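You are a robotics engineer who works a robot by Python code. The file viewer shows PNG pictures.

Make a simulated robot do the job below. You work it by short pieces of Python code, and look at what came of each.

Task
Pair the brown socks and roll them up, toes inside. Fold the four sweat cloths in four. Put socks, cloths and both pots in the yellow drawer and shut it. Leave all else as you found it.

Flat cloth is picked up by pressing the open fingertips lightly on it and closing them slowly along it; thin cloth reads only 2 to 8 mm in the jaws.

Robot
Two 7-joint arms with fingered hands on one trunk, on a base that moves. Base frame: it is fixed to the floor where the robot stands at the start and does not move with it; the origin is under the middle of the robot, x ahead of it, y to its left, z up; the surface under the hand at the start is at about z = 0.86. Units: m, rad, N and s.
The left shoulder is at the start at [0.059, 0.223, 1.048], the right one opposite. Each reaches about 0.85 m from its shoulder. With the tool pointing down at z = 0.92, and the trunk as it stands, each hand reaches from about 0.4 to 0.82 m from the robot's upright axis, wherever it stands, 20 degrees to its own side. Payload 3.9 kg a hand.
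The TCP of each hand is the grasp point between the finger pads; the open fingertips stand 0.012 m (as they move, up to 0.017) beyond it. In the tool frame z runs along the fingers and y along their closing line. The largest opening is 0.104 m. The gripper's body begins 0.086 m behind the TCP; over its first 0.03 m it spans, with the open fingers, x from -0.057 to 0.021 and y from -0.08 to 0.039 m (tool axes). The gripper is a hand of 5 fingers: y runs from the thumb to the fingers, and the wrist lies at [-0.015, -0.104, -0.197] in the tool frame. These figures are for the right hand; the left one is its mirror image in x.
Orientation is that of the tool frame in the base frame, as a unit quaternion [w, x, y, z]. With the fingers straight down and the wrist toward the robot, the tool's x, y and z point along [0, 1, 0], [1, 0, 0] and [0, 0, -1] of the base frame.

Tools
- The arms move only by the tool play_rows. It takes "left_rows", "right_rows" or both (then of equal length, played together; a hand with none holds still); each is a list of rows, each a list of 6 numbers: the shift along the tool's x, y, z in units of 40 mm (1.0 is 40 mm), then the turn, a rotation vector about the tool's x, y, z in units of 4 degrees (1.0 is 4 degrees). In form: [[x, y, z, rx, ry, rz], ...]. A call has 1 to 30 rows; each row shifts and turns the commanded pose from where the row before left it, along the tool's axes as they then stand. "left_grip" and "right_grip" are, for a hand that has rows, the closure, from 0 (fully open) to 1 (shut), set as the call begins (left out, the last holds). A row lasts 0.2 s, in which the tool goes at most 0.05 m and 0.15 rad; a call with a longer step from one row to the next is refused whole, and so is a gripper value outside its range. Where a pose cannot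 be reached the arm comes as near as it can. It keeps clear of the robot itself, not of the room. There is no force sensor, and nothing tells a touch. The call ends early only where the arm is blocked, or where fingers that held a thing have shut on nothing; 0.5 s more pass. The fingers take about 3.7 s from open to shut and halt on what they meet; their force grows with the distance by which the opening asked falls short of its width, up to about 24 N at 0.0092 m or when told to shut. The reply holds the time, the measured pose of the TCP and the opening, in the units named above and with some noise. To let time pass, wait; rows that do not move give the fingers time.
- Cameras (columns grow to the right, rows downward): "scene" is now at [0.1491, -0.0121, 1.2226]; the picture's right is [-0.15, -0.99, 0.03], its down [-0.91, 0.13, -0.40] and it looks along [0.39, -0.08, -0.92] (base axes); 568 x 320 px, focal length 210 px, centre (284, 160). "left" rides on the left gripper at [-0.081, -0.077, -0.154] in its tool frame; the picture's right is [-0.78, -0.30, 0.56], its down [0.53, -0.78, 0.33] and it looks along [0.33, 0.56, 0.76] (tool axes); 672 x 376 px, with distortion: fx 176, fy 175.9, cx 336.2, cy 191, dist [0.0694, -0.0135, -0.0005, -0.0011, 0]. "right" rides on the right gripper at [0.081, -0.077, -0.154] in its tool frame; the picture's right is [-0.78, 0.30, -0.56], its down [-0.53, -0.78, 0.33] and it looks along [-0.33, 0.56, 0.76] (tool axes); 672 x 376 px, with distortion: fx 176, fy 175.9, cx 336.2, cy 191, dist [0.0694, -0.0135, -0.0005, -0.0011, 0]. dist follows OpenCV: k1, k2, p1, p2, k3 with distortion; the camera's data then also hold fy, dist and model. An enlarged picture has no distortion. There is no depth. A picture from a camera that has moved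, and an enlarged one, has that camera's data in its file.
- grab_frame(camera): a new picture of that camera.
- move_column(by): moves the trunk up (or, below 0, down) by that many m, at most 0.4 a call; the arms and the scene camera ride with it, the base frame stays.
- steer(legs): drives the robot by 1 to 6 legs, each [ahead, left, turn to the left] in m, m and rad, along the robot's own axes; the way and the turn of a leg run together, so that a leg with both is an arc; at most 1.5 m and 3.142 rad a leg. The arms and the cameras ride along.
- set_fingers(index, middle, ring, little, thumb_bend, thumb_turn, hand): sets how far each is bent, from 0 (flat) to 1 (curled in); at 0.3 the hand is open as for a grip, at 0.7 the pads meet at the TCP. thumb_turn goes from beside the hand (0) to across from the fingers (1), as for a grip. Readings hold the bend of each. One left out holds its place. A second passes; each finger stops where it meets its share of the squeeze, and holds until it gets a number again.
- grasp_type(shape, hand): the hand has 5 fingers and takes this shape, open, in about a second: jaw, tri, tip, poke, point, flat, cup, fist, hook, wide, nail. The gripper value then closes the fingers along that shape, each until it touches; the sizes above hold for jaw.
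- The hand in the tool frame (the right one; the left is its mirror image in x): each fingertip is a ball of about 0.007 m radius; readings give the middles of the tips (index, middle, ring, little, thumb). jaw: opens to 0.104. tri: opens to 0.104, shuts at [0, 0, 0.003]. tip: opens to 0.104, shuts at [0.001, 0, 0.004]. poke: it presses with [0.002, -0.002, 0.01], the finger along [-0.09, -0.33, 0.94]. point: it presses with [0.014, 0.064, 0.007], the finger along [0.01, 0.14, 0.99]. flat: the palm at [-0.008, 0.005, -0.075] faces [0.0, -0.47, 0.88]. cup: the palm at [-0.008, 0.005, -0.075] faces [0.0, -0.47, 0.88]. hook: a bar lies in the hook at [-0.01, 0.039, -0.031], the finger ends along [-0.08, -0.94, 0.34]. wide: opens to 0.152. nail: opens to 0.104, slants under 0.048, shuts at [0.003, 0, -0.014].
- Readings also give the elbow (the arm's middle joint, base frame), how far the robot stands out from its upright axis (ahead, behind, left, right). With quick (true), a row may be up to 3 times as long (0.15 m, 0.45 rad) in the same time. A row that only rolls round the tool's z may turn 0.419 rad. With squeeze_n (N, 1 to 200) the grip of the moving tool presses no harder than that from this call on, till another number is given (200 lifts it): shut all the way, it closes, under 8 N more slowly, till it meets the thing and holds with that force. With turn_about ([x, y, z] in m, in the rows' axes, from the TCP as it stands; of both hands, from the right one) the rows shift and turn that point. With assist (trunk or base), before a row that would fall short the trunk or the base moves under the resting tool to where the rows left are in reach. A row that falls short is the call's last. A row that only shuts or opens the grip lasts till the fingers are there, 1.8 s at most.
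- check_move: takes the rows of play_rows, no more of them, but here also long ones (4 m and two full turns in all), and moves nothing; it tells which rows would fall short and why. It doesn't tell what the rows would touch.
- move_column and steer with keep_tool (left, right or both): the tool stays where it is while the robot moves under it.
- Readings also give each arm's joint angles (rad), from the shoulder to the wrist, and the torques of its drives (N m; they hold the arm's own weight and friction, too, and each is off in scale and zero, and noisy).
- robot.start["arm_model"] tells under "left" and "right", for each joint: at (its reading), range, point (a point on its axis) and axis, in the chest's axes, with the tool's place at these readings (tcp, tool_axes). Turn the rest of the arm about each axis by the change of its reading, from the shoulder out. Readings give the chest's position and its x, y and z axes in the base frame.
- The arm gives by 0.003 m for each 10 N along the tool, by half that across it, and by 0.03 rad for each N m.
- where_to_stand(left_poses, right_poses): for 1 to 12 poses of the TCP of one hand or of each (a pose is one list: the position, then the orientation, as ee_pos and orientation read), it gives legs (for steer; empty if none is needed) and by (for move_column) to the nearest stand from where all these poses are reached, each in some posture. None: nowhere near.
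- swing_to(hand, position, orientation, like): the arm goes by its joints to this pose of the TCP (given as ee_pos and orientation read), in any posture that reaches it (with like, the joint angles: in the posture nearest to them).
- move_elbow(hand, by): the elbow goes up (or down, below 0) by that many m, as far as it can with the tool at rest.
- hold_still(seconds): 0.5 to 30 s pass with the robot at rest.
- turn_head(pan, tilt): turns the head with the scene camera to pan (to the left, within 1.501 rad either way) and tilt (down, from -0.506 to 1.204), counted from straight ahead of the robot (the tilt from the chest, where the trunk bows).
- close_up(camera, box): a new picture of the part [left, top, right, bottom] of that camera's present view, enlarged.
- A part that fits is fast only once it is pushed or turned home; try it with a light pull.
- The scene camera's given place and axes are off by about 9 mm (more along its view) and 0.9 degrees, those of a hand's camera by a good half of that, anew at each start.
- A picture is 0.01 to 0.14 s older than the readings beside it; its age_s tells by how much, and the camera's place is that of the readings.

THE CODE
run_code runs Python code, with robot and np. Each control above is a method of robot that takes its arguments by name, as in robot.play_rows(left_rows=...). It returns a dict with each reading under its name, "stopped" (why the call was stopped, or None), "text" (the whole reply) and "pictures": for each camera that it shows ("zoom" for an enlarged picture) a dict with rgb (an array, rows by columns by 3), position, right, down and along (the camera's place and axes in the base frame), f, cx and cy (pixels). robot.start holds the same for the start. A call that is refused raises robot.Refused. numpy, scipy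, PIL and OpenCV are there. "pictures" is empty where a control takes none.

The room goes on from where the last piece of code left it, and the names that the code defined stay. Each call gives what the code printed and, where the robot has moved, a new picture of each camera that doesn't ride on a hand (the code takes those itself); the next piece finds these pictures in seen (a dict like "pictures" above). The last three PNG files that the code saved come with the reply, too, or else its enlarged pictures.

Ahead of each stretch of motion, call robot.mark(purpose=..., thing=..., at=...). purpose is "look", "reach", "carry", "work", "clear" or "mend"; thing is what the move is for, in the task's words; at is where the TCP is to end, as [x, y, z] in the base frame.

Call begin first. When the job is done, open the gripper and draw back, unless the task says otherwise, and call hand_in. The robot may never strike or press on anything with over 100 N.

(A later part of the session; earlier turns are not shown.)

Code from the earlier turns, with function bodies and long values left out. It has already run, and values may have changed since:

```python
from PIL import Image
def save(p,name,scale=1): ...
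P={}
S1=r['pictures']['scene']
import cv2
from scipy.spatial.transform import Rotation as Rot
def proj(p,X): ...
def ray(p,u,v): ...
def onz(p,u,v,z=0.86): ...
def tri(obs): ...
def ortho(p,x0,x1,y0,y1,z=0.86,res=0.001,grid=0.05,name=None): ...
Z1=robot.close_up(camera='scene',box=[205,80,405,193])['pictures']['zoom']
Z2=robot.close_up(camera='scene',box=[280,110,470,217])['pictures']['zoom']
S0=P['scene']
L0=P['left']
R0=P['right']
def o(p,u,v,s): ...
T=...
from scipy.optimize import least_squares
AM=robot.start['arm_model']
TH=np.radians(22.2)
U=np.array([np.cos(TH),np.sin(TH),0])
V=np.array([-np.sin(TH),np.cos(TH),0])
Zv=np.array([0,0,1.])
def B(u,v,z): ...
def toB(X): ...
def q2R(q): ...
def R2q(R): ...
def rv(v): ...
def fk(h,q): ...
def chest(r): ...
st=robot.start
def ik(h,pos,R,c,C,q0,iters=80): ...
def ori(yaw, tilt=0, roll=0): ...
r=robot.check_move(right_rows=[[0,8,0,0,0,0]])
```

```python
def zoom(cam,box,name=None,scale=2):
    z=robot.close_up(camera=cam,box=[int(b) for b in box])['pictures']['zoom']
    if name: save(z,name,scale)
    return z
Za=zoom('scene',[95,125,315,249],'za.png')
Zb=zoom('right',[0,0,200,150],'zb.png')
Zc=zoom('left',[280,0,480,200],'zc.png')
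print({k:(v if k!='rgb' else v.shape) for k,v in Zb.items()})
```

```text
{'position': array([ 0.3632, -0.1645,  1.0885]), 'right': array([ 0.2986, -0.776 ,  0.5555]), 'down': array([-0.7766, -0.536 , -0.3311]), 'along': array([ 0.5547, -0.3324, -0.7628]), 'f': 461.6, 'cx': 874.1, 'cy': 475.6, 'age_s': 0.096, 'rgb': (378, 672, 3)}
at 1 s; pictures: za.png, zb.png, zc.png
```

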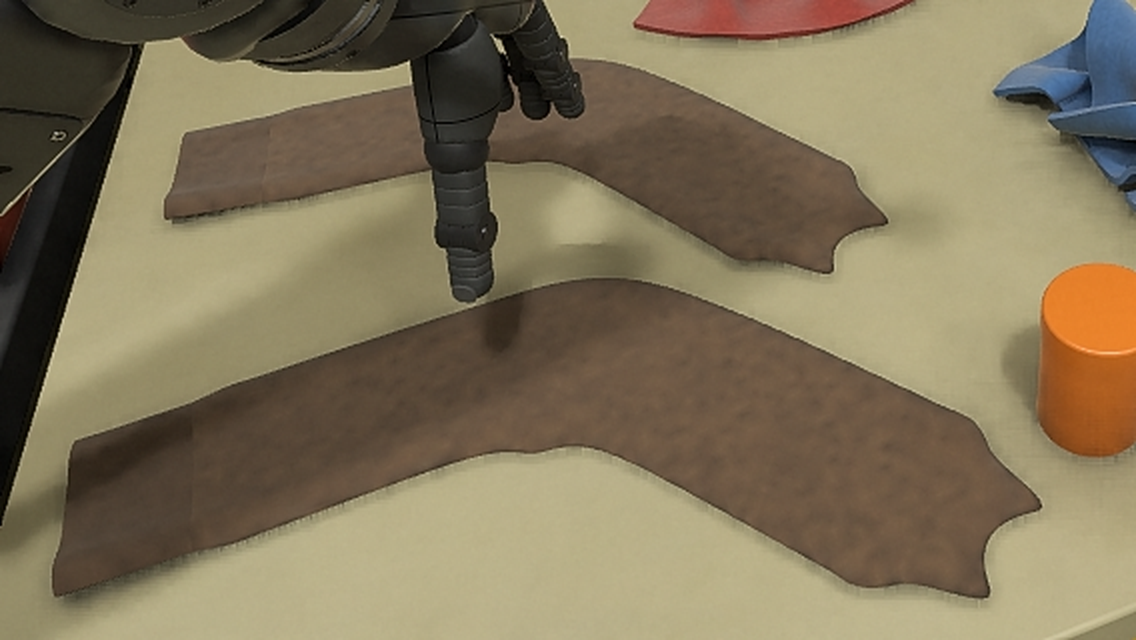

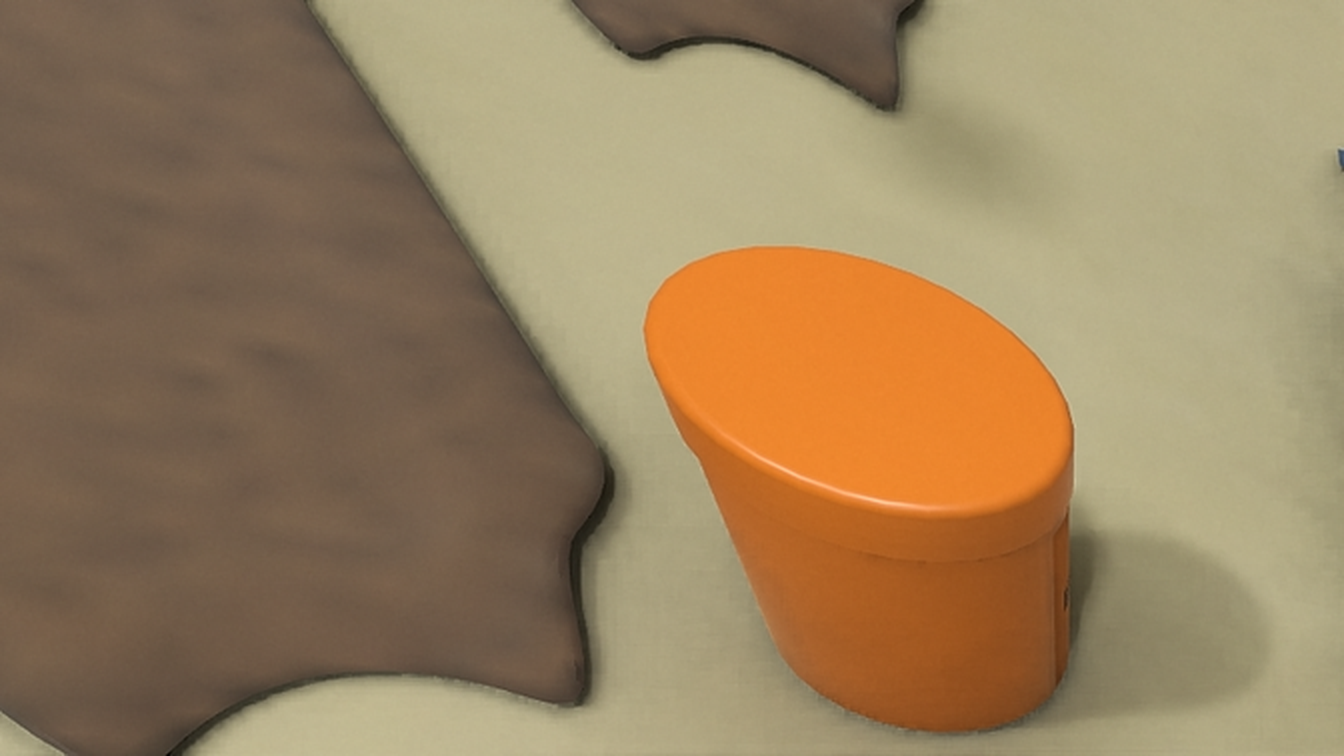

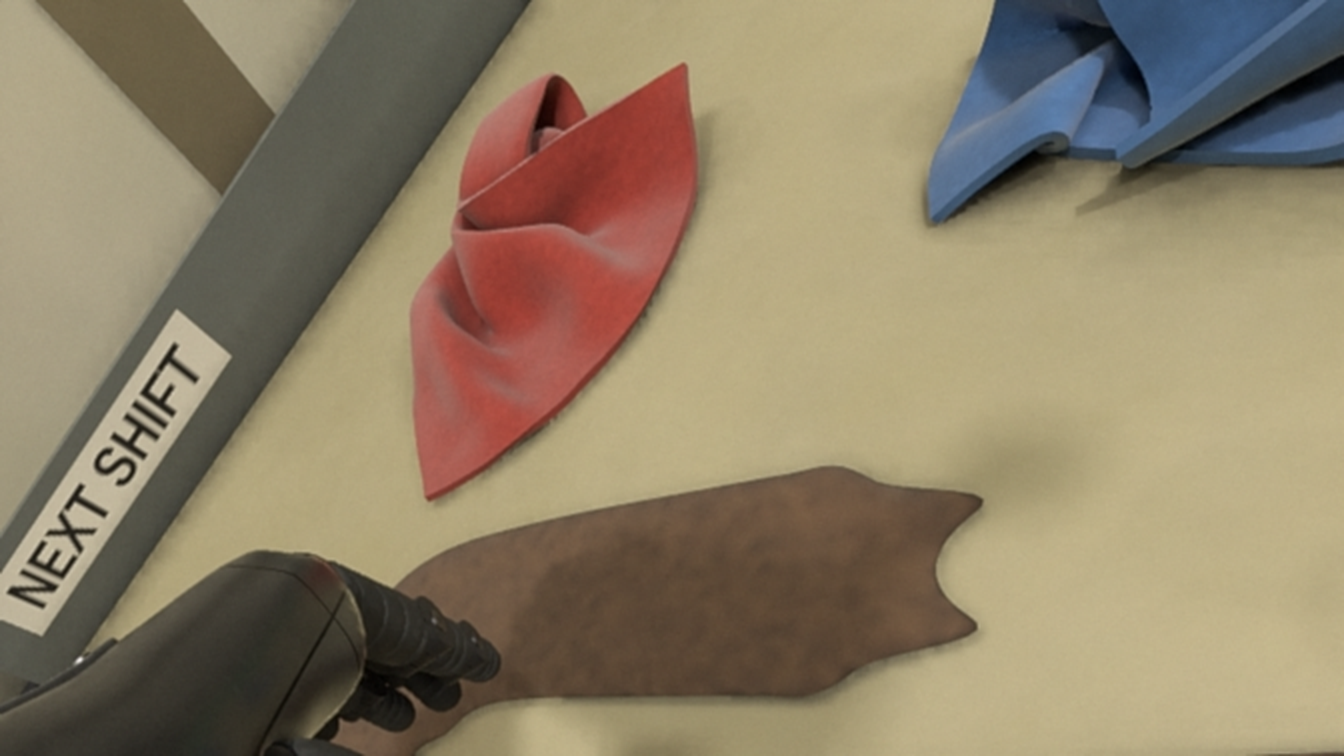

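```python
for p,c in [(S0,'scene'),(S1,'scene'),(Z1,'scene'),(Z2,'scene'),(Za,'scene'),(L0,'left'),(Zc,'left'),(R0,'right'),(Zb,'right')]: p['cam']=c
OBS=[];KNOWN={};FLAT={}
def ob(p,s,d):
    for k,(u,v) in d.items(): OBS.append((p,k,(u+0.5)/s,(v+0.5)/s))
ob(Za,2,dict(fca=(185,132),fcb=(166,216),fta=(888,222),ftb=(832,271),nca=(74,441),ncb=(55,594),nta=(1041,506),ntb=(989,596),redl=(634,25),bluel=(993,93),Lth=(470,287),Lix=(571,103)))
ob(Zb,2,dict(fta=(895,108),nta=(580,701),otop=(860,375)))
ob(Zc,2,dict(fta=(983,500),ftb=(976,628),redl=(428,497),redr=(686,64),bluel=(931,220),bluec=(1122,162),Lix=(487,662)))
ob(Z1,2,dict(redl=(76,283),redr=(435,172),gfl=(501,109),gfr=(800,58),gnr=(1026,212),gnl=(673,291),wfl=(720,321),wfr=(1078,239),bluel=(468,354),bluet=(590,240),bluec=(529,384),fta=(353,497),ftb=(292,553),otop=(589,594),wtop=(889,574)))
ob(Z2,2,dict(wnl=(657,529),Rix=(681,397)))
ob(R0,2,dict(wnl=(650,410),wfl=(658,173),gnl=(648,146),gfl=(653,11),gnr=(801,243),bluel=(508,62),bluec=(516,94),wtop=(594,315),Rix=(690,364),Rth=(627,588),hL=(150,490),hR=(484,495)))
ob(L0,2,dict(Lth=(724,561)))
ob(S0,2,dict(fta=(457,104),ftb=(436,128),nta=(533,212),ntb=(515,246),wnl=(720,147),nca=(113,230),ncb=(133,286),fca=(103,87),fcb=(110,128),otop=(551,124),wtop=(664,111),hL=(556,321),hR=(661,270),Lth=(265,134),Rth=(780,184),Rix=(732,91)))
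ob(S1,2.5,dict(hL=(752,706),hR=(902,642),Rth=(1066,565)))
def tips(r,h): return np.array(r[h+'_ee_pos'])+np.array(r[h+'_fingertips'])@q2R(r[h+'_orientation']).T
KNOWN.update(Lix=tips(st,'left')[0],Lth=tips(st,'left')[4],Rix=tips(st,'right')[0],Rth=tips(st,'right')[4])
for k in 'fca fcb fta ftb nca ncb nta ntb gfl gfr gnr gnl wfl wfr wnl redl'.split(): FLAT[k]=0.004
CAL={c:np.zeros(6) for c in ['scene','left','right']}
def cor(p,cal=None):
    c=(cal or CAL)[p['cam']]; M=np.array([p['right'],p['down'],p['along']]).T
    M2=M@rv(c[:3]); q=dict(p); q['position']=np.array(p['position'])+M@c[3:]
    q['right'],q['down'],q['along']=M2.T; return q
def BA(ztab=None):
    global CAL,PT,ZT
    names=sorted({k for _,k,_,_ in OBS}); X0=[]
    for n in names:
        oo=[(p,u,v) for p,k,u,v in OBS if k==n]
        X0.append(KNOWN[n] if n in KNOWN else (onz(*oo[0]) if n in FLAT else tri(oo)[0]))
    def unpack(x): return {c:x[6*i:6*i+6] for i,c in enumerate(['scene','left','right'])},x[18],dict(zip(names,x[19:].reshape(-1,3)))
    def f(x):
        cal,zt,pt=unpack(x); res=[]; cc={}
        for p,k,u,v in OBS:
            if id(p) not in cc: cc[id(p)]=cor(p,cal)
            res+=list(np.nan_to_num(proj(cc[id(p)],pt[k])-[u,v],nan=50)/max(0.8,p['f']*0.002))
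        for c,s in [('scene',1),('left',0.6),('right',0.6)]:
            res+=list(cal[c][:3]/(0.01*s))+list(cal[c][3:]/(0.006*s))
        for k in names:
            if k in KNOWN: res+=list((pt[k]-KNOWN[k])/0.0015)
            if k in FLAT: res.append((pt[k][2]-zt-FLAT[k])/0.001)
        res.append((zt-0.86)/0.006 if ztab is None else (zt-ztab)/0.0005)
        return np.array(res)
    s=least_squares(f,np.r_[np.zeros(18),0.86,np.ravel(X0)],loss='soft_l1',x_scale=0.01)
    CAL,ZT,PT=unpack(s.x); r_=f(s.x)
    print('rms',np.sqrt(np.mean(r_[:2*len(OBS)]**2)),'ZT',ZT)
    for c in CAL: print(c,np.degrees(CAL[c][:3]).round(2),CAL[c][3:].round(4))
    print([(OBS[i][1],OBS[i][0]['cam'],r_[2*i:2*i+2].round(1)) for i in range(len(OBS)) if np.abs(r_[2*i:2*i+2]).max()>2])
BA()
for k,v in PT.items(): print(k,v.round(4),toB(v).round(3))
```

```text
rms 0.38975090034374377 ZT 0.8541202076225811
scene [ 0.32  0.17 -0.19] [0.0033 0.0003 0.0118]
left [-0.24  0.16 -0.01] [-0.0048  0.0035 -0.0007]
right [0.03 0.08 0.36] [ 0.     -0.0022  0.005 ]
[]
Lix [0.606  0.1888 0.9309] [ 0.632 -0.054  0.931]
Lth [0.4872 0.1964 0.9321] [ 0.525 -0.002  0.932]
Rix [ 0.4984 -0.2391  0.9316] [ 0.371 -0.41   0.932]
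Rth [ 0.3788 -0.2457  0.9329] [ 0.258 -0.371  0.933]
bluec [ 0.6663 -0.0474  0.8752] [ 0.599 -0.296  0.875]
bluel [ 0.7152 -0.0172  0.859 ] [ 0.656 -0.286  0.859]
bluet [ 0.8586 -0.0988  0.8459] [ 0.758 -0.416  0.846]
fca [0.6752 0.4478 0.8581] [0.794 0.159 0.858]
fcb [0.605  0.42   0.8582] [0.719 0.16  0.858]
fta [0.6011 0.0393 0.8584] [ 0.571 -0.191  0.858]
ftb [0.5652 0.0653 0.8581] [ 0.548 -0.153  0.858]
gfl [ 1.0259 -0.0468  0.8581] [ 0.932 -0.431  0.858]
gfr [ 1.1205 -0.2917  0.8581] [ 0.927 -0.693  0.858]
gnl [ 0.7797 -0.1398  0.8581] [ 0.669 -0.424  0.858]
gnr [ 0.8748 -0.3834  0.8582] [ 0.665 -0.685  0.858]
hL [ 0.3545 -0.0449  0.7503] [ 0.311 -0.175  0.75 ]
hR [ 0.4155 -0.1937  0.7372] [ 0.311 -0.336  0.737]
nca [0.4635 0.3799 0.8581] [0.573 0.177 0.858]
ncb [0.3945 0.3442 0.8581] [0.495 0.17  0.858]
nta [ 0.4332 -0.033   0.8579] [ 0.389 -0.194  0.858]
ntb [ 0.3939 -0.011   0.8581] [ 0.361 -0.159  0.858]
otop [ 0.4776 -0.0568  0.9282] [ 0.421 -0.233  0.928]
redl [0.7887 0.2168 0.858 ] [ 0.812 -0.097  0.858]
redr [0.8617 0.0018 0.8931] [ 0.799 -0.324  0.893]
wfl [ 0.7511 -0.1628  0.8581] [ 0.634 -0.435  0.858]
wfr [ 0.8412 -0.405   0.8581] [ 0.626 -0.693  0.858]
wnl [ 0.4987 -0.2553  0.8581] [ 0.365 -0.425  0.858]
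wtop [ 0.5057 -0.1783  0.9082] [ 0.401 -0.356  0.908]
at 1 s; pictures: none, as the robot has not moved
```

```python
rng=np.random.default_rng(0)
def feas(h,pos,R,c,C,n=4):
    best=None
    for i in range(n):
        q0=np.array(AM[h]['at'])+(rng.normal(0,0.35,7) if i else 0)
        if i==1: q0=np.array([0.8,0.5,-0.5,1.6,0.9 if h=='left' else -2.0,-1.2 if h=='left' else 1.2,0.8 if h=='left' else -2.1])
        q,e,pts=ik(h,pos,R,c,C,q0,60)
        if e<1e-3: return True,q,pts
    return False,q,pts
for cz,pitch in [(1.054,10),(1.15,7),(1.26,3)]:
    c=np.array([0.02,0,cz]);C=rv([0,np.radians(pitch),0])
    print('chest',cz)
    for (x,y,yaw) in [(0.40,-0.15,40),(0.5,-0.05,50),(0.53,0.05,90),(0.53,0.12,90),(0.55,-0.25,40),(0.65,-0.15,50),(0.68,-0.05,90),(0.76,-0.1,0),(0.82,-0.1,0),(0.6,-0.1,0),(0.4,-0.1,0)]:
        print((x,y,yaw),[t for t in range(-75,61,15) if feas('right',[x,y,0.88],ori(yaw,t),c,C,3)[0]])
```

```text
chest 1.054
(0.4, -0.15, 40) [-75, -60, -45, -30, -15, 0, 60]
(0.5, -0.05, 50) [-45, -30, -15, 0, 15, 30, 45, 60]
(0.53, 0.05, 90) [15, 30, 45, 60]
(0.53, 0.12, 90) [30, 45, 60]
(0.55, -0.25, 40) [45, 60]
(0.65, -0.15, 50) [30, 45, 60]
(0.68, -0.05, 90) []
(0.76, -0.1, 0) [0, 15, 30]
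(0.82, -0.1, 0) [15, 30]
(0.6, -0.1, 0) [-45, -30, -15, 0, 15, 30]
(0.4, -0.1, 0) [-75, -60, -45, -30, -15, 0]
chest 1.15
(0.4, -0.15, 40) [-75, -60, -45, -30, -15, 0, 15, 30, 45, 60]
(0.5, -0.05, 50) [-30, -15, 0, 15, 30, 45, 60]
(0.53, 0.05, 90) [15, 30, 45, 60]
(0.53, 0.12, 90) [15, 30, 45, 60]
(0.55, -0.25, 40) [30, 45, 60]
(0.65, -0.15, 50) [15, 30, 45, 60]
(0.68, -0.05, 90) []
(0.76, -0.1, 0) [0, 15, 30]
(0.82, -0.1, 0) [15, 30]
(0.6, -0.1, 0) [-45, -30, -15, 0, 15]
(0.4, -0.1, 0) [-75, -60, -45, -30, -15, 0]
chest 1.26
(0.4, -0.15, 40) [-75, -60, -45, -30, -15, 0, 15, 30, 45, 60]
(0.5, -0.05, 50) [-30, -15, 0, 15, 30, 45, 60]
(0.53, 0.05, 90) [15, 30, 45, 60]
(0.53, 0.12, 90) [15, 30, 45, 60]
(0.55, -0.25, 40) [15, 30, 45, 60]
(0.65, -0.15, 50) [15, 30, 45, 60]
(0.68, -0.05, 90) []
(0.76, -0.1, 0) [15]
(0.82, -0.1, 0) []
(0.6, -0.1, 0) [-30, -15, 0, 15]
(0.4, -0.1, 0) [-75, -60, -45, -30, -15, 0]
at 1 s; pictures: none, as the robot has not moved
```

```python
SE={'A':[[1.35,0.7,-0.76,1.9,0.88,-1.7,0.84],[1.2,1.2,-1.2,1.9,1.4,-1.3,1.0],[0.8,0.4,-0.4,1.8,0.5,-1.5,0.5],[1.5,1.0,-1.6,1.5,1.6,-1.0,0.5]]}
SE['B']=[[a,b,c_,d,e-np.pi,-f,g-np.pi] for a,b,c_,d,e,f,g in SE['A']]
def feas(h,pos,R,c,C,br='A'):
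    for q0 in SE[br]:
        q,e,pts=ik(h,pos,R,c,C,q0,50)
        if e<1e-3 and (q[5]<0)==(br=='A'): return True,q,pts
    return False,q,pts
for cz,pitch in [(1.054,10),(1.2,5)]:
    c=np.array([0.02,0,cz]);C=rv([0,np.radians(pitch),0])
    print('chest',cz)
    for (x,y,yaw) in [(0.40,-0.15,40),(0.5,-0.05,50),(0.53,0.05,90),(0.53,0.12,90),(0.53,-0.1,90),(0.55,-0.25,40),(0.65,-0.15,50),(0.68,-0.05,90),(0.76,-0.1,0),(0.6,-0.1,0)]:
        print((x,y,yaw),*[ (br,[t for t in range(-75,61,15) if feas('right',[x,y,0.88],ori(yaw,t),c,C,br)[0]]) for br in 'AB'])
```

```text
chest 1.054
(0.4, -0.15, 40) ('A', [-75, -60, -45, -30, -15, 0, 60]) ('B', [-75, -60, -45, -30, -15, 0, 60])
(0.5, -0.05, 50) ('A', [-60, -45, -30, -15, 0, 15, 30, 45, 60]) ('B', [-45, -30, -15, 0, 15, 30, 45, 60])
(0.53, 0.05, 90) ('A', [-45, -30, -15, 0, 15, 30, 45, 60]) ('B', [])
(0.53, 0.12, 90) ('A', [-30, -15, 0, 15, 30, 45, 60]) ('B', [])
(0.53, -0.1, 90) ('A', [-75, -60, -45, -30, -15, 0, 15, 30, 45, 60]) ('B', [])
(0.55, -0.25, 40) ('A', [-60, -45, -30, -15, 0, 15, 30, 45, 60]) ('B', [])
(0.65, -0.15, 50) ('A', [-30, -15, 0, 15, 30, 45, 60]) ('B', [])
(0.68, -0.05, 90) ('A', []) ('B', [])
(0.76, -0.1, 0) ('A', [0, 15, 30, 45, 60]) ('B', [0, 15, 30])
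(0.6, -0.1, 0) ('A', [-45, -30, -15, 0, 15, 30, 45, 60]) ('B', [-45, -30, -15, 0, 15, 30])
chest 1.2
(0.4, -0.15, 40) ('A', [-75, -60, -45, -30, -15, 0, 15, 30, 45, 60]) ('B', [-75, -60, -45, -30, -15, 0, 15, 30, 45])
(0.5, -0.05, 50) ('A', [-60, -45, -30, -15, 0, 15, 30, 45]) ('B', [-30, -15, 0, 15, 30, 45])
(0.53, 0.05, 90) ('A', [-45, -30, -15, 0, 15, 30, 45, 60]) ('B', [])
(0.53, 0.12, 90) ('A', [-30, -15, 0, 15, 30, 45, 60]) ('B', [])
(0.53, -0.1, 90) ('A', [-75, -60, -45, -30, -15, 0, 15, 30, 45, 60]) ('B', [])
(0.55, -0.25, 40) ('A', [-60, -45, -30, -15, 0, 15, 30, 45]) ('B', [])
(0.65, -0.15, 50) ('A', [-30, -15, 0, 15, 30, 45, 60]) ('B', [])
(0.68, -0.05, 90) ('A', []) ('B', [])
(0.76, -0.1, 0) ('A', [0, 15, 30, 45, 60]) ('B', [0, 15])
(0.6, -0.1, 0) ('A', [-45, -30, -15, 0, 15, 30, 45, 60]) ('B', [-45, -30, -15, 0, 15])
at 1 s; pictures: none, as the robot has not moved
```

```python
robot.mark(purpose="look", thing="room beside the bench", at=[0.4397,-0.2458,0.9345])
r=robot.turn_head(pan=-0.95,tilt=0.65)
def grab(c,name=None,scale=2):
    p=robot.grab_frame(camera=c)['pictures'][c]; p['cam']=c
    if name: save(p,name,scale)
    return p
S2=grab('scene','s2.png',2.5)
ortho(cor(S2),-0.6,1.2,-1.8,0.3,z=0.0,res=0.002,grid=0.2,name='of.png')
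```

```text
at 3 s; pictures: scene, s2.png, of.png
```

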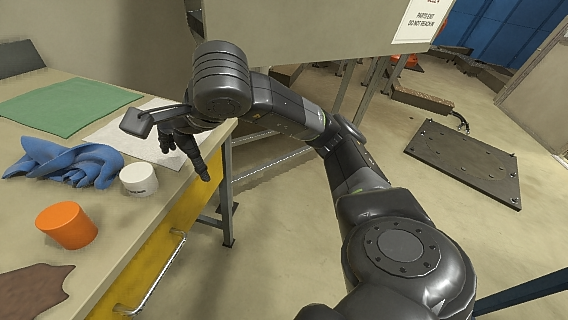

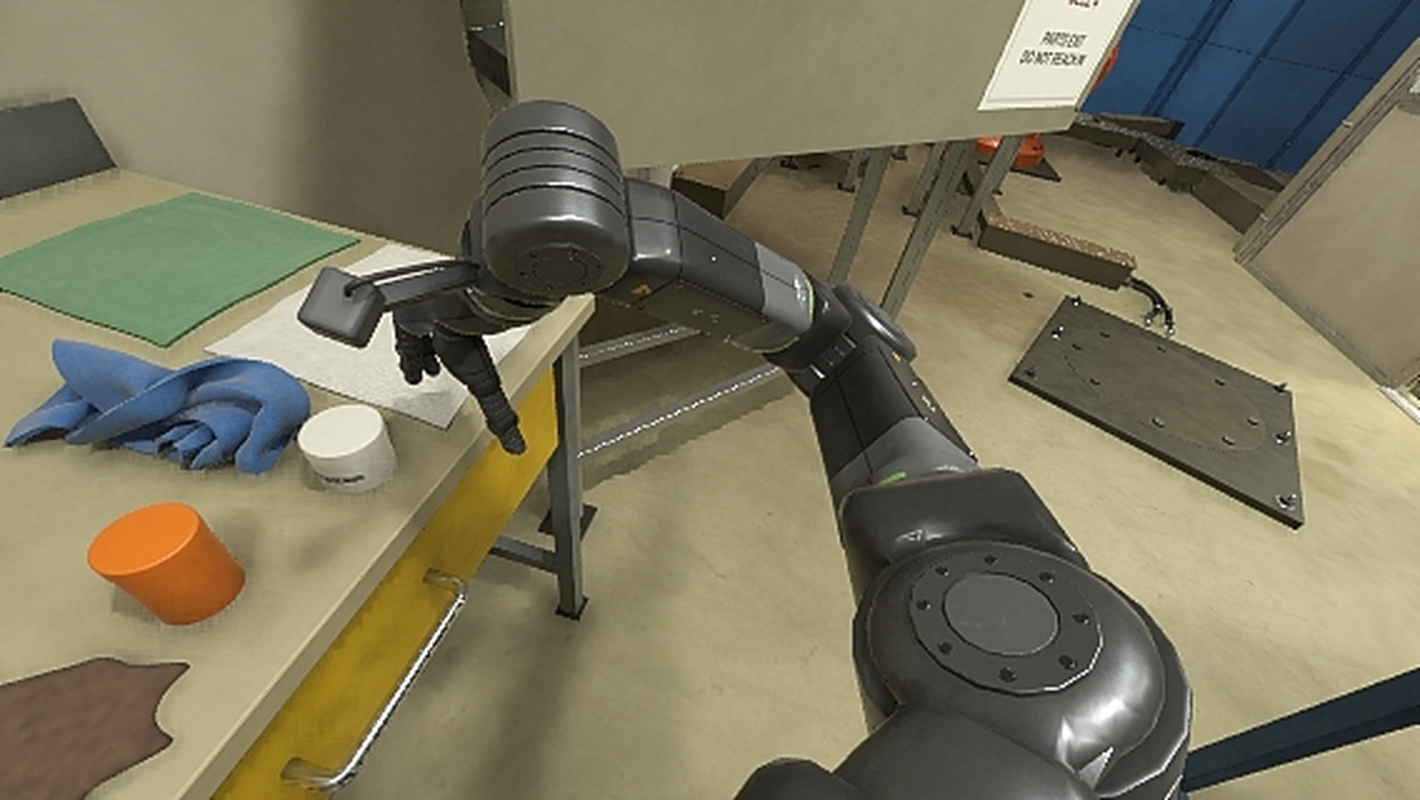

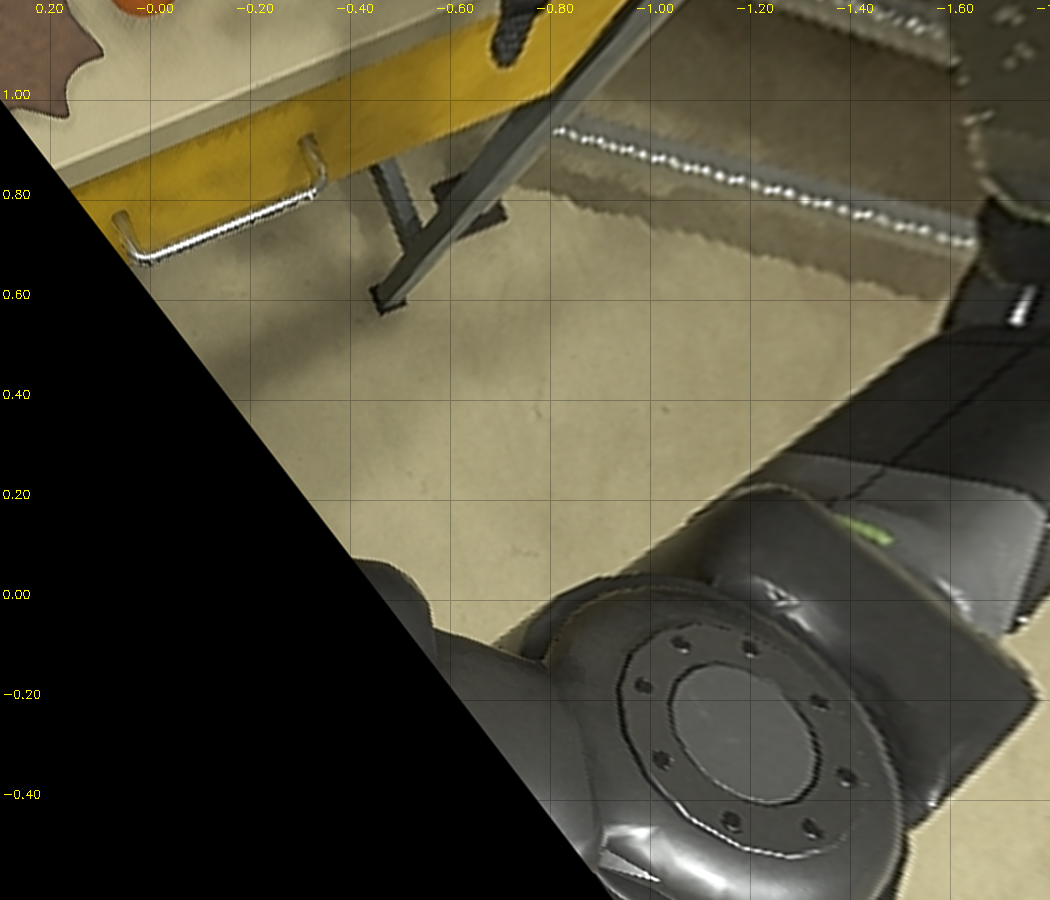

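```python
print('panel corner',toB(tri([(cor(S1),1185/2.5,287/2.5),(cor(R0),963/2,355/2)])[0]),'bolt',toB(tri([(cor(S1),1244/2.5,246/2.5),(cor(R0),1035/2,357/2)])[0]))
for z in [0,0.2,0.5,0.8]: print('blue bar',z,toB(onz(cor(S2),1190/2.5,775/2.5,z)).round(2),toB(onz(cor(S2),1419/2.5,690/2.5,z)).round(2))
cmd={}; last=None
def sync(r,hands=('left','right')):
    global last; last=r
    for h in hands: cmd[h]=(np.array(r[h+'_ee_pos'],float),q2R(r[h+'_orientation']))
def show(r=None,hands=('left','right')):
    r=r or last
    print('t',r['clock'],'stopped',r['stopped'],'base',r['robot x, y, heading'],'chest',r['chest position'],'pitch',round(np.degrees(np.arcsin(r['chest axes'][2][0])),1))
    for h in hands:
        p=np.array(r[h+'_ee_pos']); t=toB(tips(r,h))
        print(h,'uvz',toB(p).round(4),'err mm',(1000*toB(p-cmd[h][0])).round(1),'rot err',np.degrees(Rot.from_matrix(cmd[h][1].T@q2R(r[h+'_orientation'])).as_rotvec()).round(1),'gap',r[h+'_finger_gap'],'bend',r[h+'_bend'])
        print('   tipz',t[:,2].round(4),'q',r[h+'_joint angles'],'tau',r[h+'_joint torques'],'elbow',toB(np.array(r[h+'_elbow'])).round(2))
robot.mark(purpose="reach", thing="far brown sock", at=B(0.605,-0.133,0.88).tolist())
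r=robot.move_column(by=0.12)
r=robot.steer(legs=[[0.03,0.01,float(TH-0.003)]])
r=robot.turn_head(pan=0.0,tilt=0.8)
sync(r); show(); print(r['stands out'],r['trunk travel left (down, up)'])
S3=grab('scene','s3.png',2.5)
```

```text
panel corner [ 0.44446727 -0.73693292  0.9731109 ] bolt [ 0.43924056 -0.78795561  1.01239693]
blue bar 0 [-1.07 -0.72  0.  ] [-1.85 -1.14  0.  ]
blue bar 0.2 [-0.89 -0.63  0.2 ] [-1.54 -0.98  0.2 ]
blue bar 0.5 [-0.61 -0.49  0.5 ] [-1.07 -0.73  0.5 ]
blue bar 0.8 [-0.33 -0.34  0.8 ] [-0.6  -0.49  0.8 ]
t 8.8 stopped None base [0.0266, 0.0135, 0.378] chest [0.0109, 0.0081, 1.178] pitch 2.0
left uvz [0.5798 0.1967 1.054 ] err mm [0. 0. 0.] rot err [0. 0. 0.] gap 0.1036 bend [0.3, 0.3, 0.3, 0.3, 0.3, 0.97]
   tipz [1.0502 1.0502 1.0536 1.0731 1.0525] q [1.129, 0.546, -0.62, 1.78, 0.71, -1.81, 0.658] tau [14.33, 1.98, 4.39, 3.62, -0.87, 0.82, 0.02] elbow [0.32 0.39 1.06]
right uvz [ 0.4694 -0.2448  1.0547] err mm [0. 0. 0.] rot err [0. 0. 0.] gap 0.1037 bend [0.3, 0.3, 0.3, 0.3, 0.3, 0.97]
   tipz [1.0513 1.0506 1.0542 1.0734 1.0533] q [1.241, 1.033, -0.85, 2.19, -2.059, 1.66, -2.187] tau [11.87, 2.62, 6.46, 0.54, -0.59, -0.5, -0.02] elbow [ 0.22 -0.49  1.12]
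[0.62, 0.37, 0.46, 0.57] [-0.293, 0.099]
at 9 s; pictures: scene, s3.png
```

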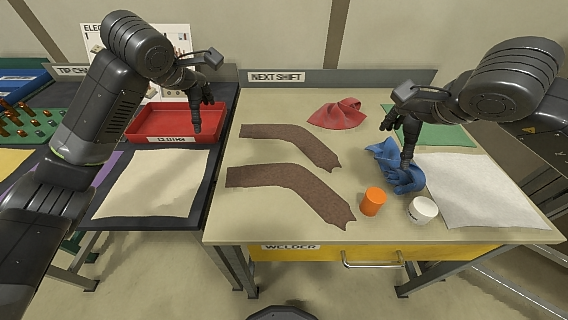

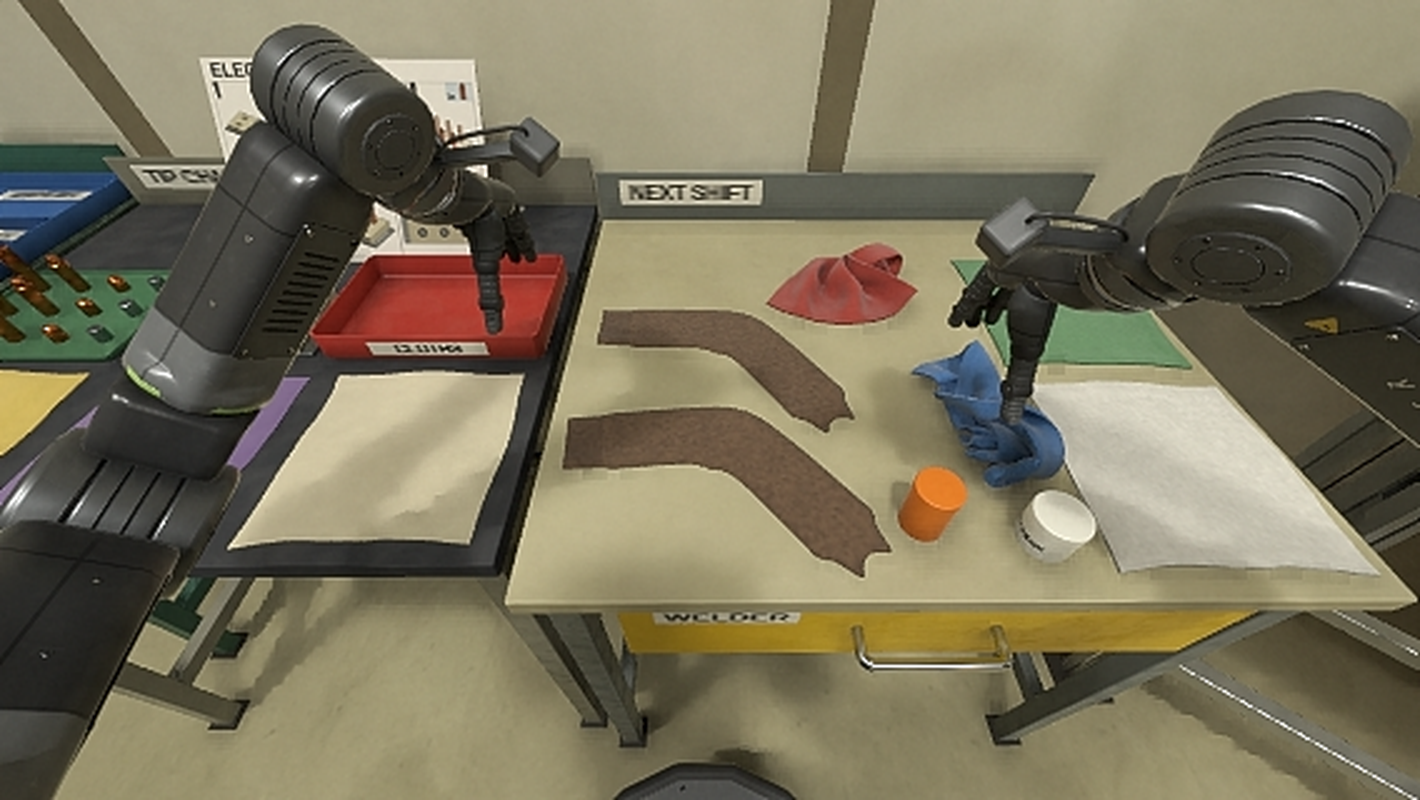

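```python
ZT=0.856
def orthoB(p,u0,u1,v0,v1,z=None,res=0.001,grid=0.05,name=None,marks=()):
    z=ZT+0.003 if z is None else z
    q=cor(p); q=dict(q)
    for k in ['position','right','down','along']: q[k]=toB(q[k])
    im=ortho(q,u0,u1,v0,v1,z=z,res=res,grid=grid)
    for m in marks:
        cv2.circle(im,(int(round((v1-m[1])/res)),int(round((u1-m[0])/res))),4,(255,0,255),1)
    if name: Image.fromarray(im).save(name)
    return im
orthoB(S3,0.28,1.1,-0.78,0.3,name='o3.png',marks=[toB(PT[k]) for k in FLAT])
def oriB(yaw,tilt=0,roll=0): return ori(yaw+np.degrees(TH),tilt,roll)
c,C=chest(last)
for yaw in [-90,-75,-60,-45,0]:
    print('L',yaw,[t for t in range(-15,46,15) if feas('left',B(0.757,0.11,0.87),oriB(yaw,t),c,C)[0]])
print('R',[t for t in range(-15,46,15) if feas('right',B(0.605,-0.133,0.87),oriB(41,t),c,C)[0]])
ok,qA,pts=feas('right',B(0.58,-0.15,1.0),oriB(41,0),c,C); print(ok,qA.round(2),toB(pts[3]))
q0=np.array(last['right_joint angles'])
for s in np.linspace(0,1,11):
    p,R,pp,_=fk('right',q0+(qA-q0)*s); print(round(s,1),toB(c+C@p).round(2),toB(c+C@(p+R@[0.081,-0.077,-0.154])).round(2))
```

```text
L -90 []
L -75 []
L -60 []
L -45 [15, 30, 45]
L 0 [0, 15, 30, 45]
R [-15, 0, 15, 30, 45]
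True [ 1.17  0.65 -0.86  1.63  1.19 -1.36  0.05] [ 0.2982263  -0.40862471  1.07595708]
0.0 [ 0.47 -0.24  1.06] [ 0.39 -0.16  1.21]
0.1 [ 0.45 -0.14  1.07] [ 0.4  -0.15  1.26]
0.2 [ 0.43 -0.06  1.14] [ 0.43 -0.17  1.3 ]
0.3 [ 0.43 -0.03  1.23] [ 0.47 -0.2   1.32]
0.4 [ 0.47 -0.05  1.31] [ 0.52 -0.23  1.3 ]
0.5 [ 0.55 -0.09  1.35] [ 0.55 -0.25  1.25]
0.6 [ 0.62 -0.14  1.33] [ 0.56 -0.24  1.19]
0.7 [ 0.68 -0.18  1.26] [ 0.54 -0.22  1.14]
0.8 [ 0.7  -0.19  1.16] [ 0.51 -0.19  1.12]
0.9 [ 0.66 -0.18  1.06] [ 0.48 -0.16  1.13]
1.0 [ 0.58 -0.15  1.  ] [ 0.47 -0.14  1.15]
at 9 s; pictures: o3.png
```

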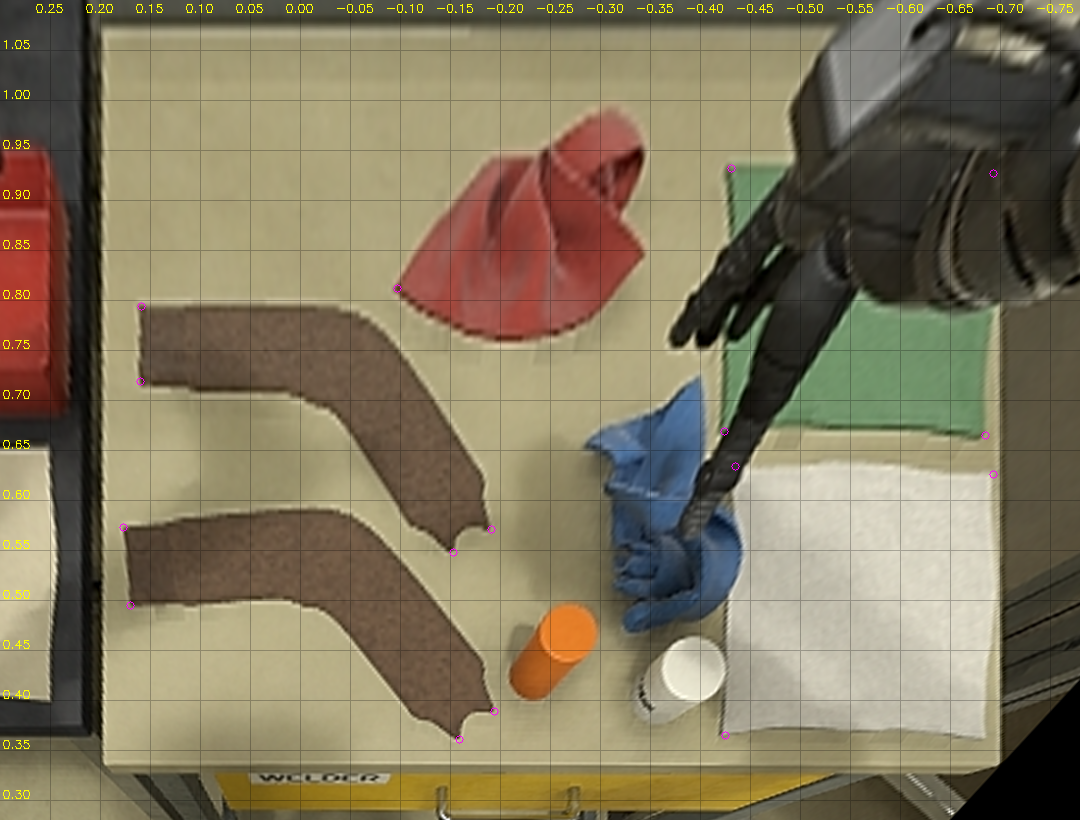

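```python
robot.mark(purpose="reach", thing="far brown sock", at=B(0.608,-0.137,0.875).tolist())
tp=B(0.59,-0.15,0.98); tR=oriB(36,0)
ok,qA,pts=feas('right',tp,tR,c,C); print(qA.round(2))
try:
    r=robot.swing_to(hand='right',position=tp.tolist(),orientation=R2q(tR),like=qA.tolist())
    sync(r); show()
except robot.Refused as e: print('refused',e)
```

```text
[ 1.15  0.64 -0.88  1.62  1.11 -1.32  0.13]
t 14.5 stopped None base [0.0266, 0.0135, 0.378] chest [0.0112, 0.0088, 1.1786] pitch 2.0
left uvz [0.5798 0.1972 1.0539] err mm [0. 0. 0.] rot err [0. 0. 0.] gap 0.1036 bend [0.3, 0.3, 0.3, 0.3, 0.3, 0.97]
   tipz [1.0501 1.0501 1.0535 1.073  1.0524] q [1.127, 0.548, -0.62, 1.784, 0.71, -1.81, 0.66] tau [14.63, 2.73, 3.99, 3.81, -0.87, 0.81, -0.03] elbow [0.32 0.39 1.06]
right uvz [ 0.5902 -0.1501  0.9796] err mm [0. 0. 0.] rot err [0. 0. 0.] gap 0.1037 bend [0.3, 0.3, 0.3, 0.3, 0.3, 0.97]
   tipz [0.9762 0.9755 0.9791 0.9984 0.9782] q [1.136, 0.641, -0.862, 1.625, 1.105, -1.333, 0.127] tau [16.61, 2.48, 7.08, 2.83, -0.06, 0.69, -0.01] elbow [ 0.3  -0.4   1.07]
at 15 s; pictures: scene
```

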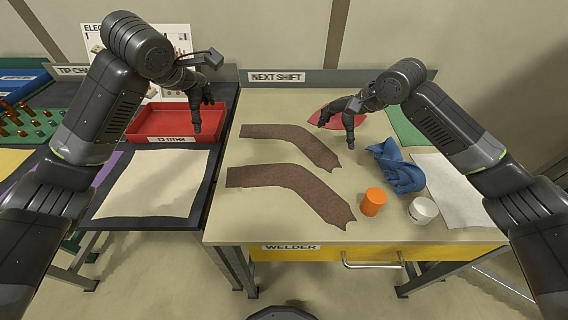

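```python
from scipy.interpolate import PchipInterpolator, CubicSpline
from scipy.spatial.transform import Slerp
def W(u,v,z,yaw=0,tilt=0,roll=0): return (B(u,v,z),oriB(yaw,tilt,roll))
def rotang(A,Bm): return np.linalg.norm(Rot.from_matrix(A.T@Bm).as_rotvec())
def plan(wps,speed=0.035,wspeed=0.13,n=None,ease=True):
    hs=list(wps); K=len(wps[hs[0]]); full={h:[cmd[h]]+list(wps[h]) for h in hs}
    seg=[max(max(np.linalg.norm(full[h][i+1][0]-full[h][i][0])/speed,rotang(full[h][i][1],full[h][i+1][1])/wspeed) for h in hs)+1e-3 for i in range(K)]
    s=np.r_[0,np.cumsum(seg)]
    N=n or int(np.ceil(s[-1]))+(2 if ease else 0)
    while True:
        w=np.ones(N)
        if ease and N>=4: w[0]=w[-1]=0.35; w[1]=w[-2]=0.8
        t=np.minimum(np.cumsum(w)/w.sum()*s[-1],s[-1]); out={};ok=True;ends={}
        for h in hs:
            ps=PchipInterpolator(s,np.array([toB(f[0]) for f in full[h]]))(t); ps=np.array([B(*p) for p in ps])
            Rs=Slerp(s,Rot.from_matrix([f[1] for f in full[h]]))(t).as_matrix()
            p0,R0_=cmd[h]; rows=[]
            for p,R in zip(ps,Rs):
                d=R0_.T@(p-p0); w_=Rot.from_matrix(R0_.T@R).as_rotvec()
                if np.linalg.norm(d)>0.049 or np.linalg.norm(w_)>0.148: ok=False
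                rows.append([float(x) for x in np.r_[d/0.04,np.degrees(w_)/4]]); p0,R0_=p,R
            out[h]=rows; ends[h]=list(zip(ps,Rs))
        if ok: return out,ends
        N+=1
def go(left=None,right=None,lg=None,rg=None,speed=0.035,wspeed=0.13,n=None,ease=True,check=True,dry=False,quiet=False,**kw):
    global last
    wps={h:(w if isinstance(w,list) else [w]) for h,w in [('left',left),('right',right)] if w is not None}
    rows,ends=plan(wps,speed,wspeed,n,ease); N=len(next(iter(rows.values())))
    if check or dry:
        cr={h+'_rows':rows[h][:30] for h in rows}
        if N>30:
            idx=np.unique(np.linspace(0,N-1,30).round().astype(int)); cr={}
            for h in rows:
                p0,R0_=cmd[h]; rr=[]
                for i in idx:
                    p,R=ends[h][i]; rr.append([float(x) for x in np.r_[R0_.T@(p-p0)/0.04,np.degrees(Rot.from_matrix(R0_.T@R).as_rotvec())/4]]); p0,R0_=p,R
                cr[h+'_rows']=rr
        t=robot.check_move(**cr)['text']
        if 'every row is in reach' not in t or dry:
            print('CHECK',N,'rows:',t.split('\nleft fingertips')[0].split('\nright fingertips')[0])
            if dry: return 'every row is in reach' in t
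            raise RuntimeError('not in reach')
    for i in range(0,N,30):
        a={h+'_rows':rows[h][i:i+30] for h in rows}
        if i==0:
            if lg is not None: a['left_grip']=lg
            if rg is not None: a['right_grip']=rg
        r=robot.play_rows(**a,**kw); last=r
        for h in rows: cmd[h]=ends[h][min(i+30,N)-1]
        if r['stopped']:
            print('STOPPED',r['stopped']); show(r,list(rows)); sync(r,list(rows)); raise RuntimeError('stopped')
    if not quiet: show(r,list(rows))
    return r
def shift(h,du=0,dv=0,dz=0): return (cmd[h][0]+B(du,dv,dz),cmd[h][1])
robot.mark(purpose="reach", thing="far brown sock", at=B(0.608,-0.137,0.875).tolist())
r=go(left=[W(0.72,0.12,0.96),W(0.754,0.105,0.892)],right=[W(0.603,-0.141,0.93,36),W(0.608,-0.137,0.892,36)],lg=0.33,rg=0.33)
print(r['left_fingertips'],r['right_fingertips'])
L4=grab('left','l.png');R4=grab('right','r.png');S4=grab('scene')
def zm(cam,box,name=None,scale=2):
    z=zoom(cam,box,name,scale); z['cam']=cam; return z
Z4=zm('scene',[200,100,390,207],'z.png')
```

```text
t 17.0 stopped None base [0.0266, 0.0135, 0.378] chest [0.0122, 0.0083, 1.1787] pitch 2.1
left uvz [0.7547 0.1044 0.8923] err mm [ 0.7 -0.6  0.3] rot err [ 0.   0.  -0.1] gap 0.0715 bend [0.43, 0.43, 0.43, 0.43, 0.42, 0.99]
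   tipz [0.8883 0.889  0.8922 0.9054 0.8895] q [1.244, 0.049, -0.789, 0.646, 0.473, -1.084, 0.463] tau [18.43, -0.11, 2.65, 6.99, -0.76, 0.76, 0.03] elbow [0.36 0.23 1.07]
right uvz [ 0.6077 -0.1375  0.8917] err mm [-0.3 -0.5 -0.3] rot err [ 0.   0.1 -0. ] gap 0.0714 bend [0.43, 0.43, 0.43, 0.43, 0.43, 0.99]
   tipz [0.8873 0.8878 0.8919 0.9045 0.8893] q [1.014, 0.578, -0.911, 1.506, 1.005, -1.162, 0.068] tau [16.28, 2.44, 6.67, 3.67, -0.06, 0.78, -0.03] elbow [ 0.29 -0.39  1.03]
[[-0.006, 0.0413, 0.004], [0.0112, 0.0422, 0.0033], [0.0271, 0.0428, 0.0001], [0.0425, 0.0447, -0.0131], [0.0003, -0.0437, 0.0028]] [[0.006, 0.0412, 0.0044], [-0.0108, 0.042, 0.0039], [-0.0268, 0.0432, -0.0003], [-0.0431, 0.0441, -0.0129], [-0.0007, -0.0432, 0.0024]]
at 17 s; pictures: scene, l.png, r.png, z.png
```

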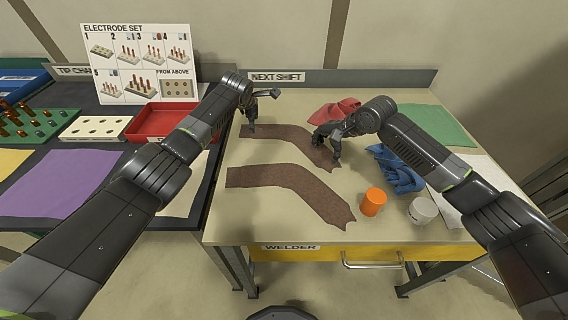

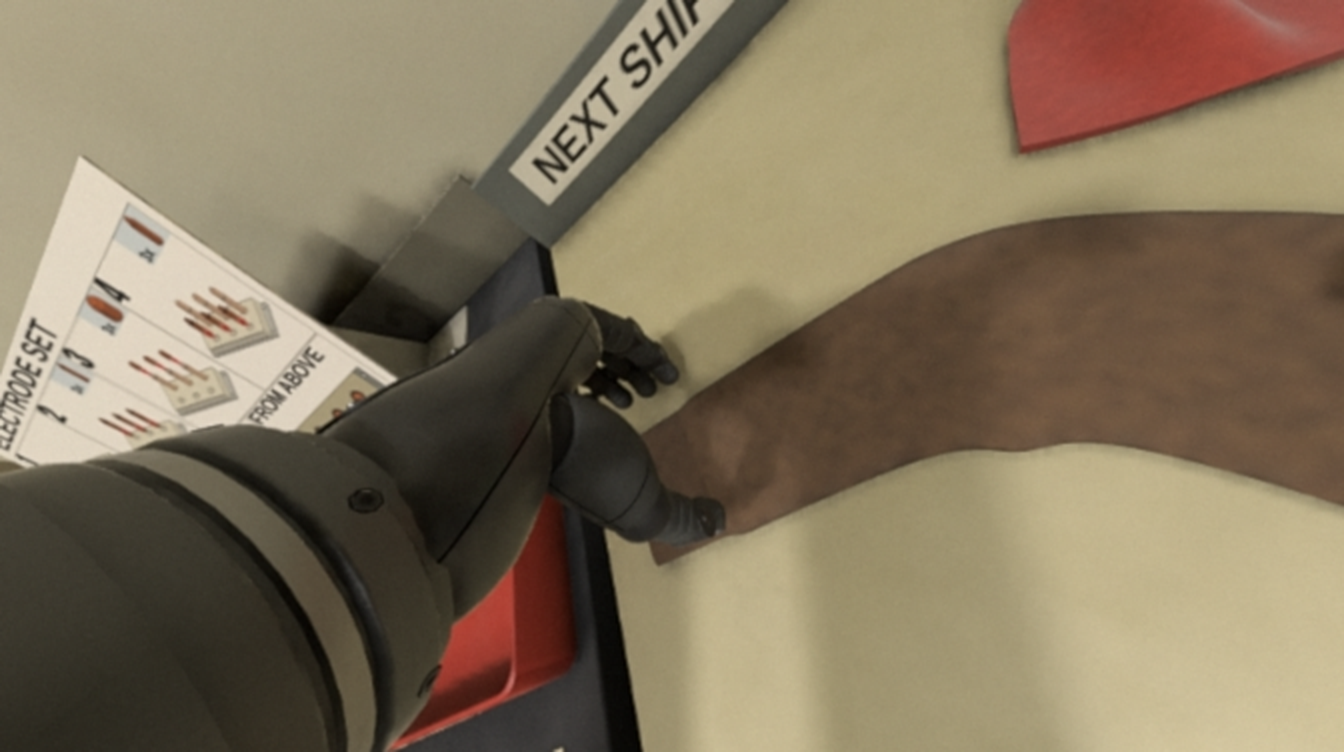

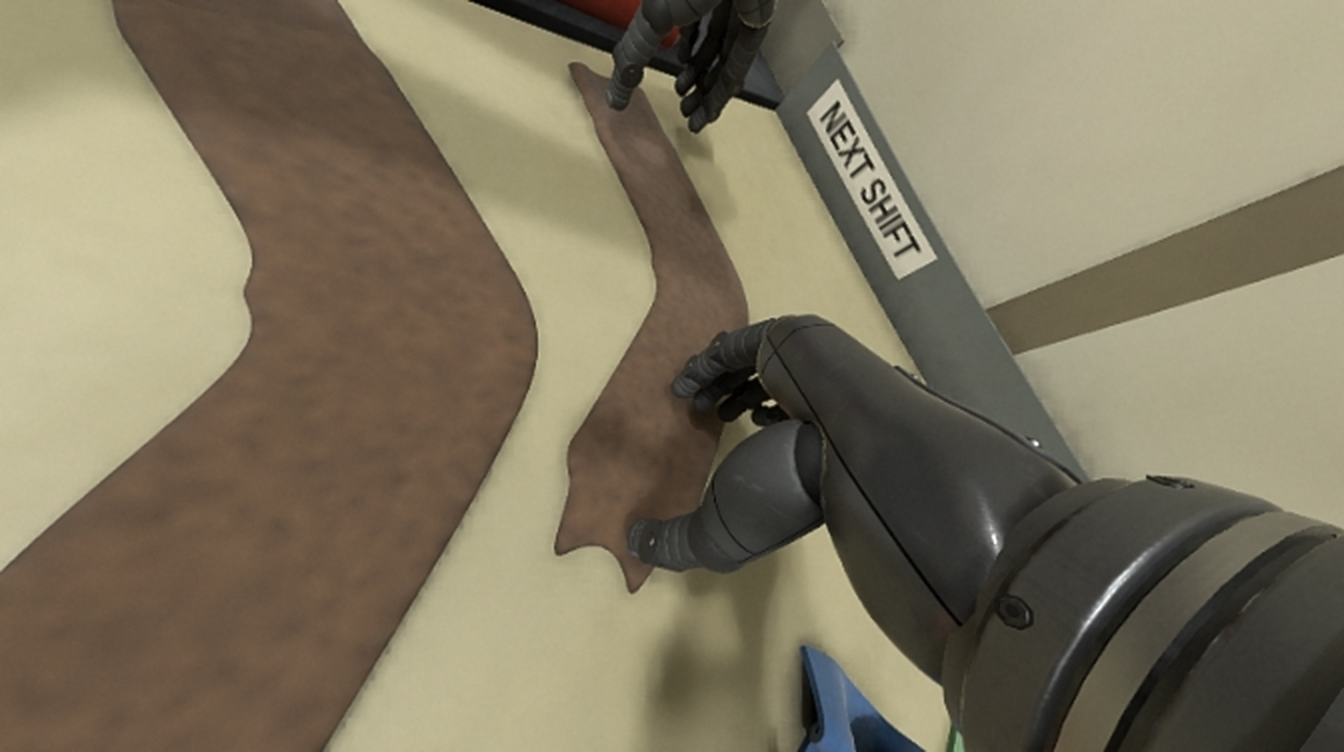

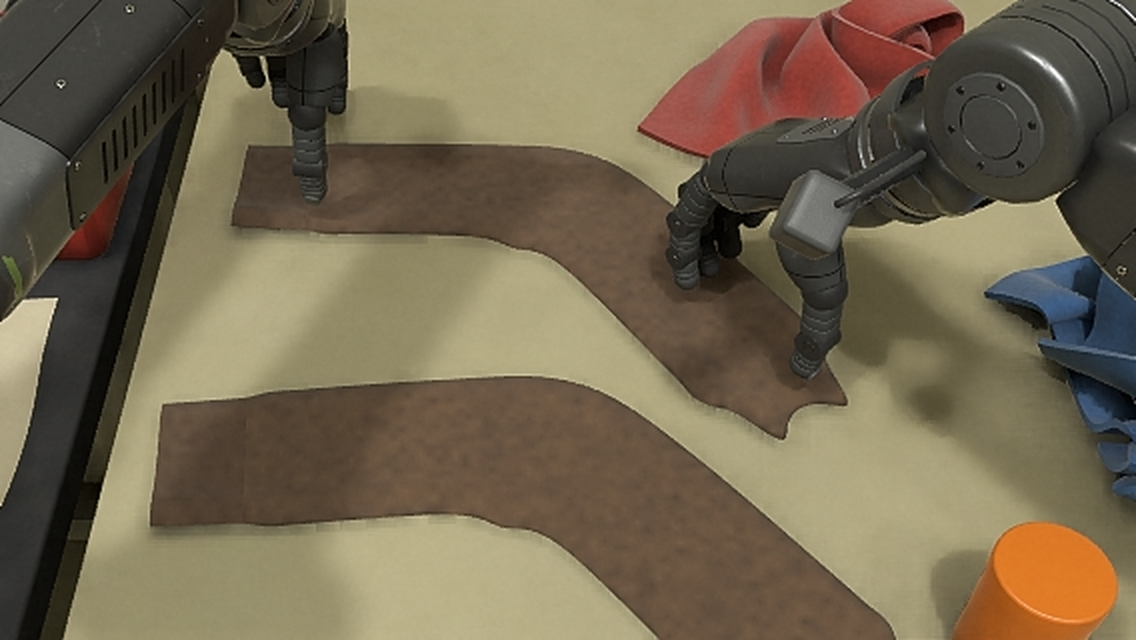

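```python
ob(R4,2,dict(fta=(633,591),ftb=(557,553),fcb=(571,65),bluel=(805,648),Lth2=(617,101)))
ob(L4,2,dict(fcb=(657,562),redl=(1020,150)))
ob(Z4,2,dict(fca=(248,146),fcb=(232,224),nca=(163,405),ncb=(151,524),fta=(847,402),ftb=(783,437),redl=(638,129),bluel=(985,293),otop=(1055,570),Lth2=(314,190),Rth2=(805,365),Rix2=(686,277)))
KNOWN.update(Lth2=tips(last,'left')[4],Rth2=tips(last,'right')[4],Rix2=tips(last,'right')[0])
OBS[:]=[o_ for o_ in OBS if o_[1]!='bluet']
BA()
for k in ['fca','fcb','fta','ftb','nca','ncb','nta','ntb','otop','wtop']: print(k,toB(PT[k]).round(4))
```

```text
rms 0.4746116169758843 ZT 0.8581775211655388
scene [ 0.4   0.25 -0.2 ] [0.0023 0.001  0.0111]
left [0.02 0.33 0.1 ] [-0.0054  0.0049 -0.002 ]
right [ 0.09 -0.06  0.39] [ 0.0002 -0.0019  0.0022]
[]
fca [0.7878 0.1574 0.8622]
fcb [0.7098 0.1573 0.8641]
fta [ 0.5687 -0.1891  0.862 ]
ftb [ 0.5454 -0.1517  0.8617]
nca [0.5682 0.1743 0.8622]
ncb [0.4917 0.1673 0.8623]
nta [ 0.3867 -0.193   0.8616]
ntb [ 0.3585 -0.1576  0.8622]
otop [ 0.4191 -0.2314  0.9307]
wtop [ 0.3995 -0.3543  0.9104]
at 17 s; pictures: none, as the robot has not moved
```

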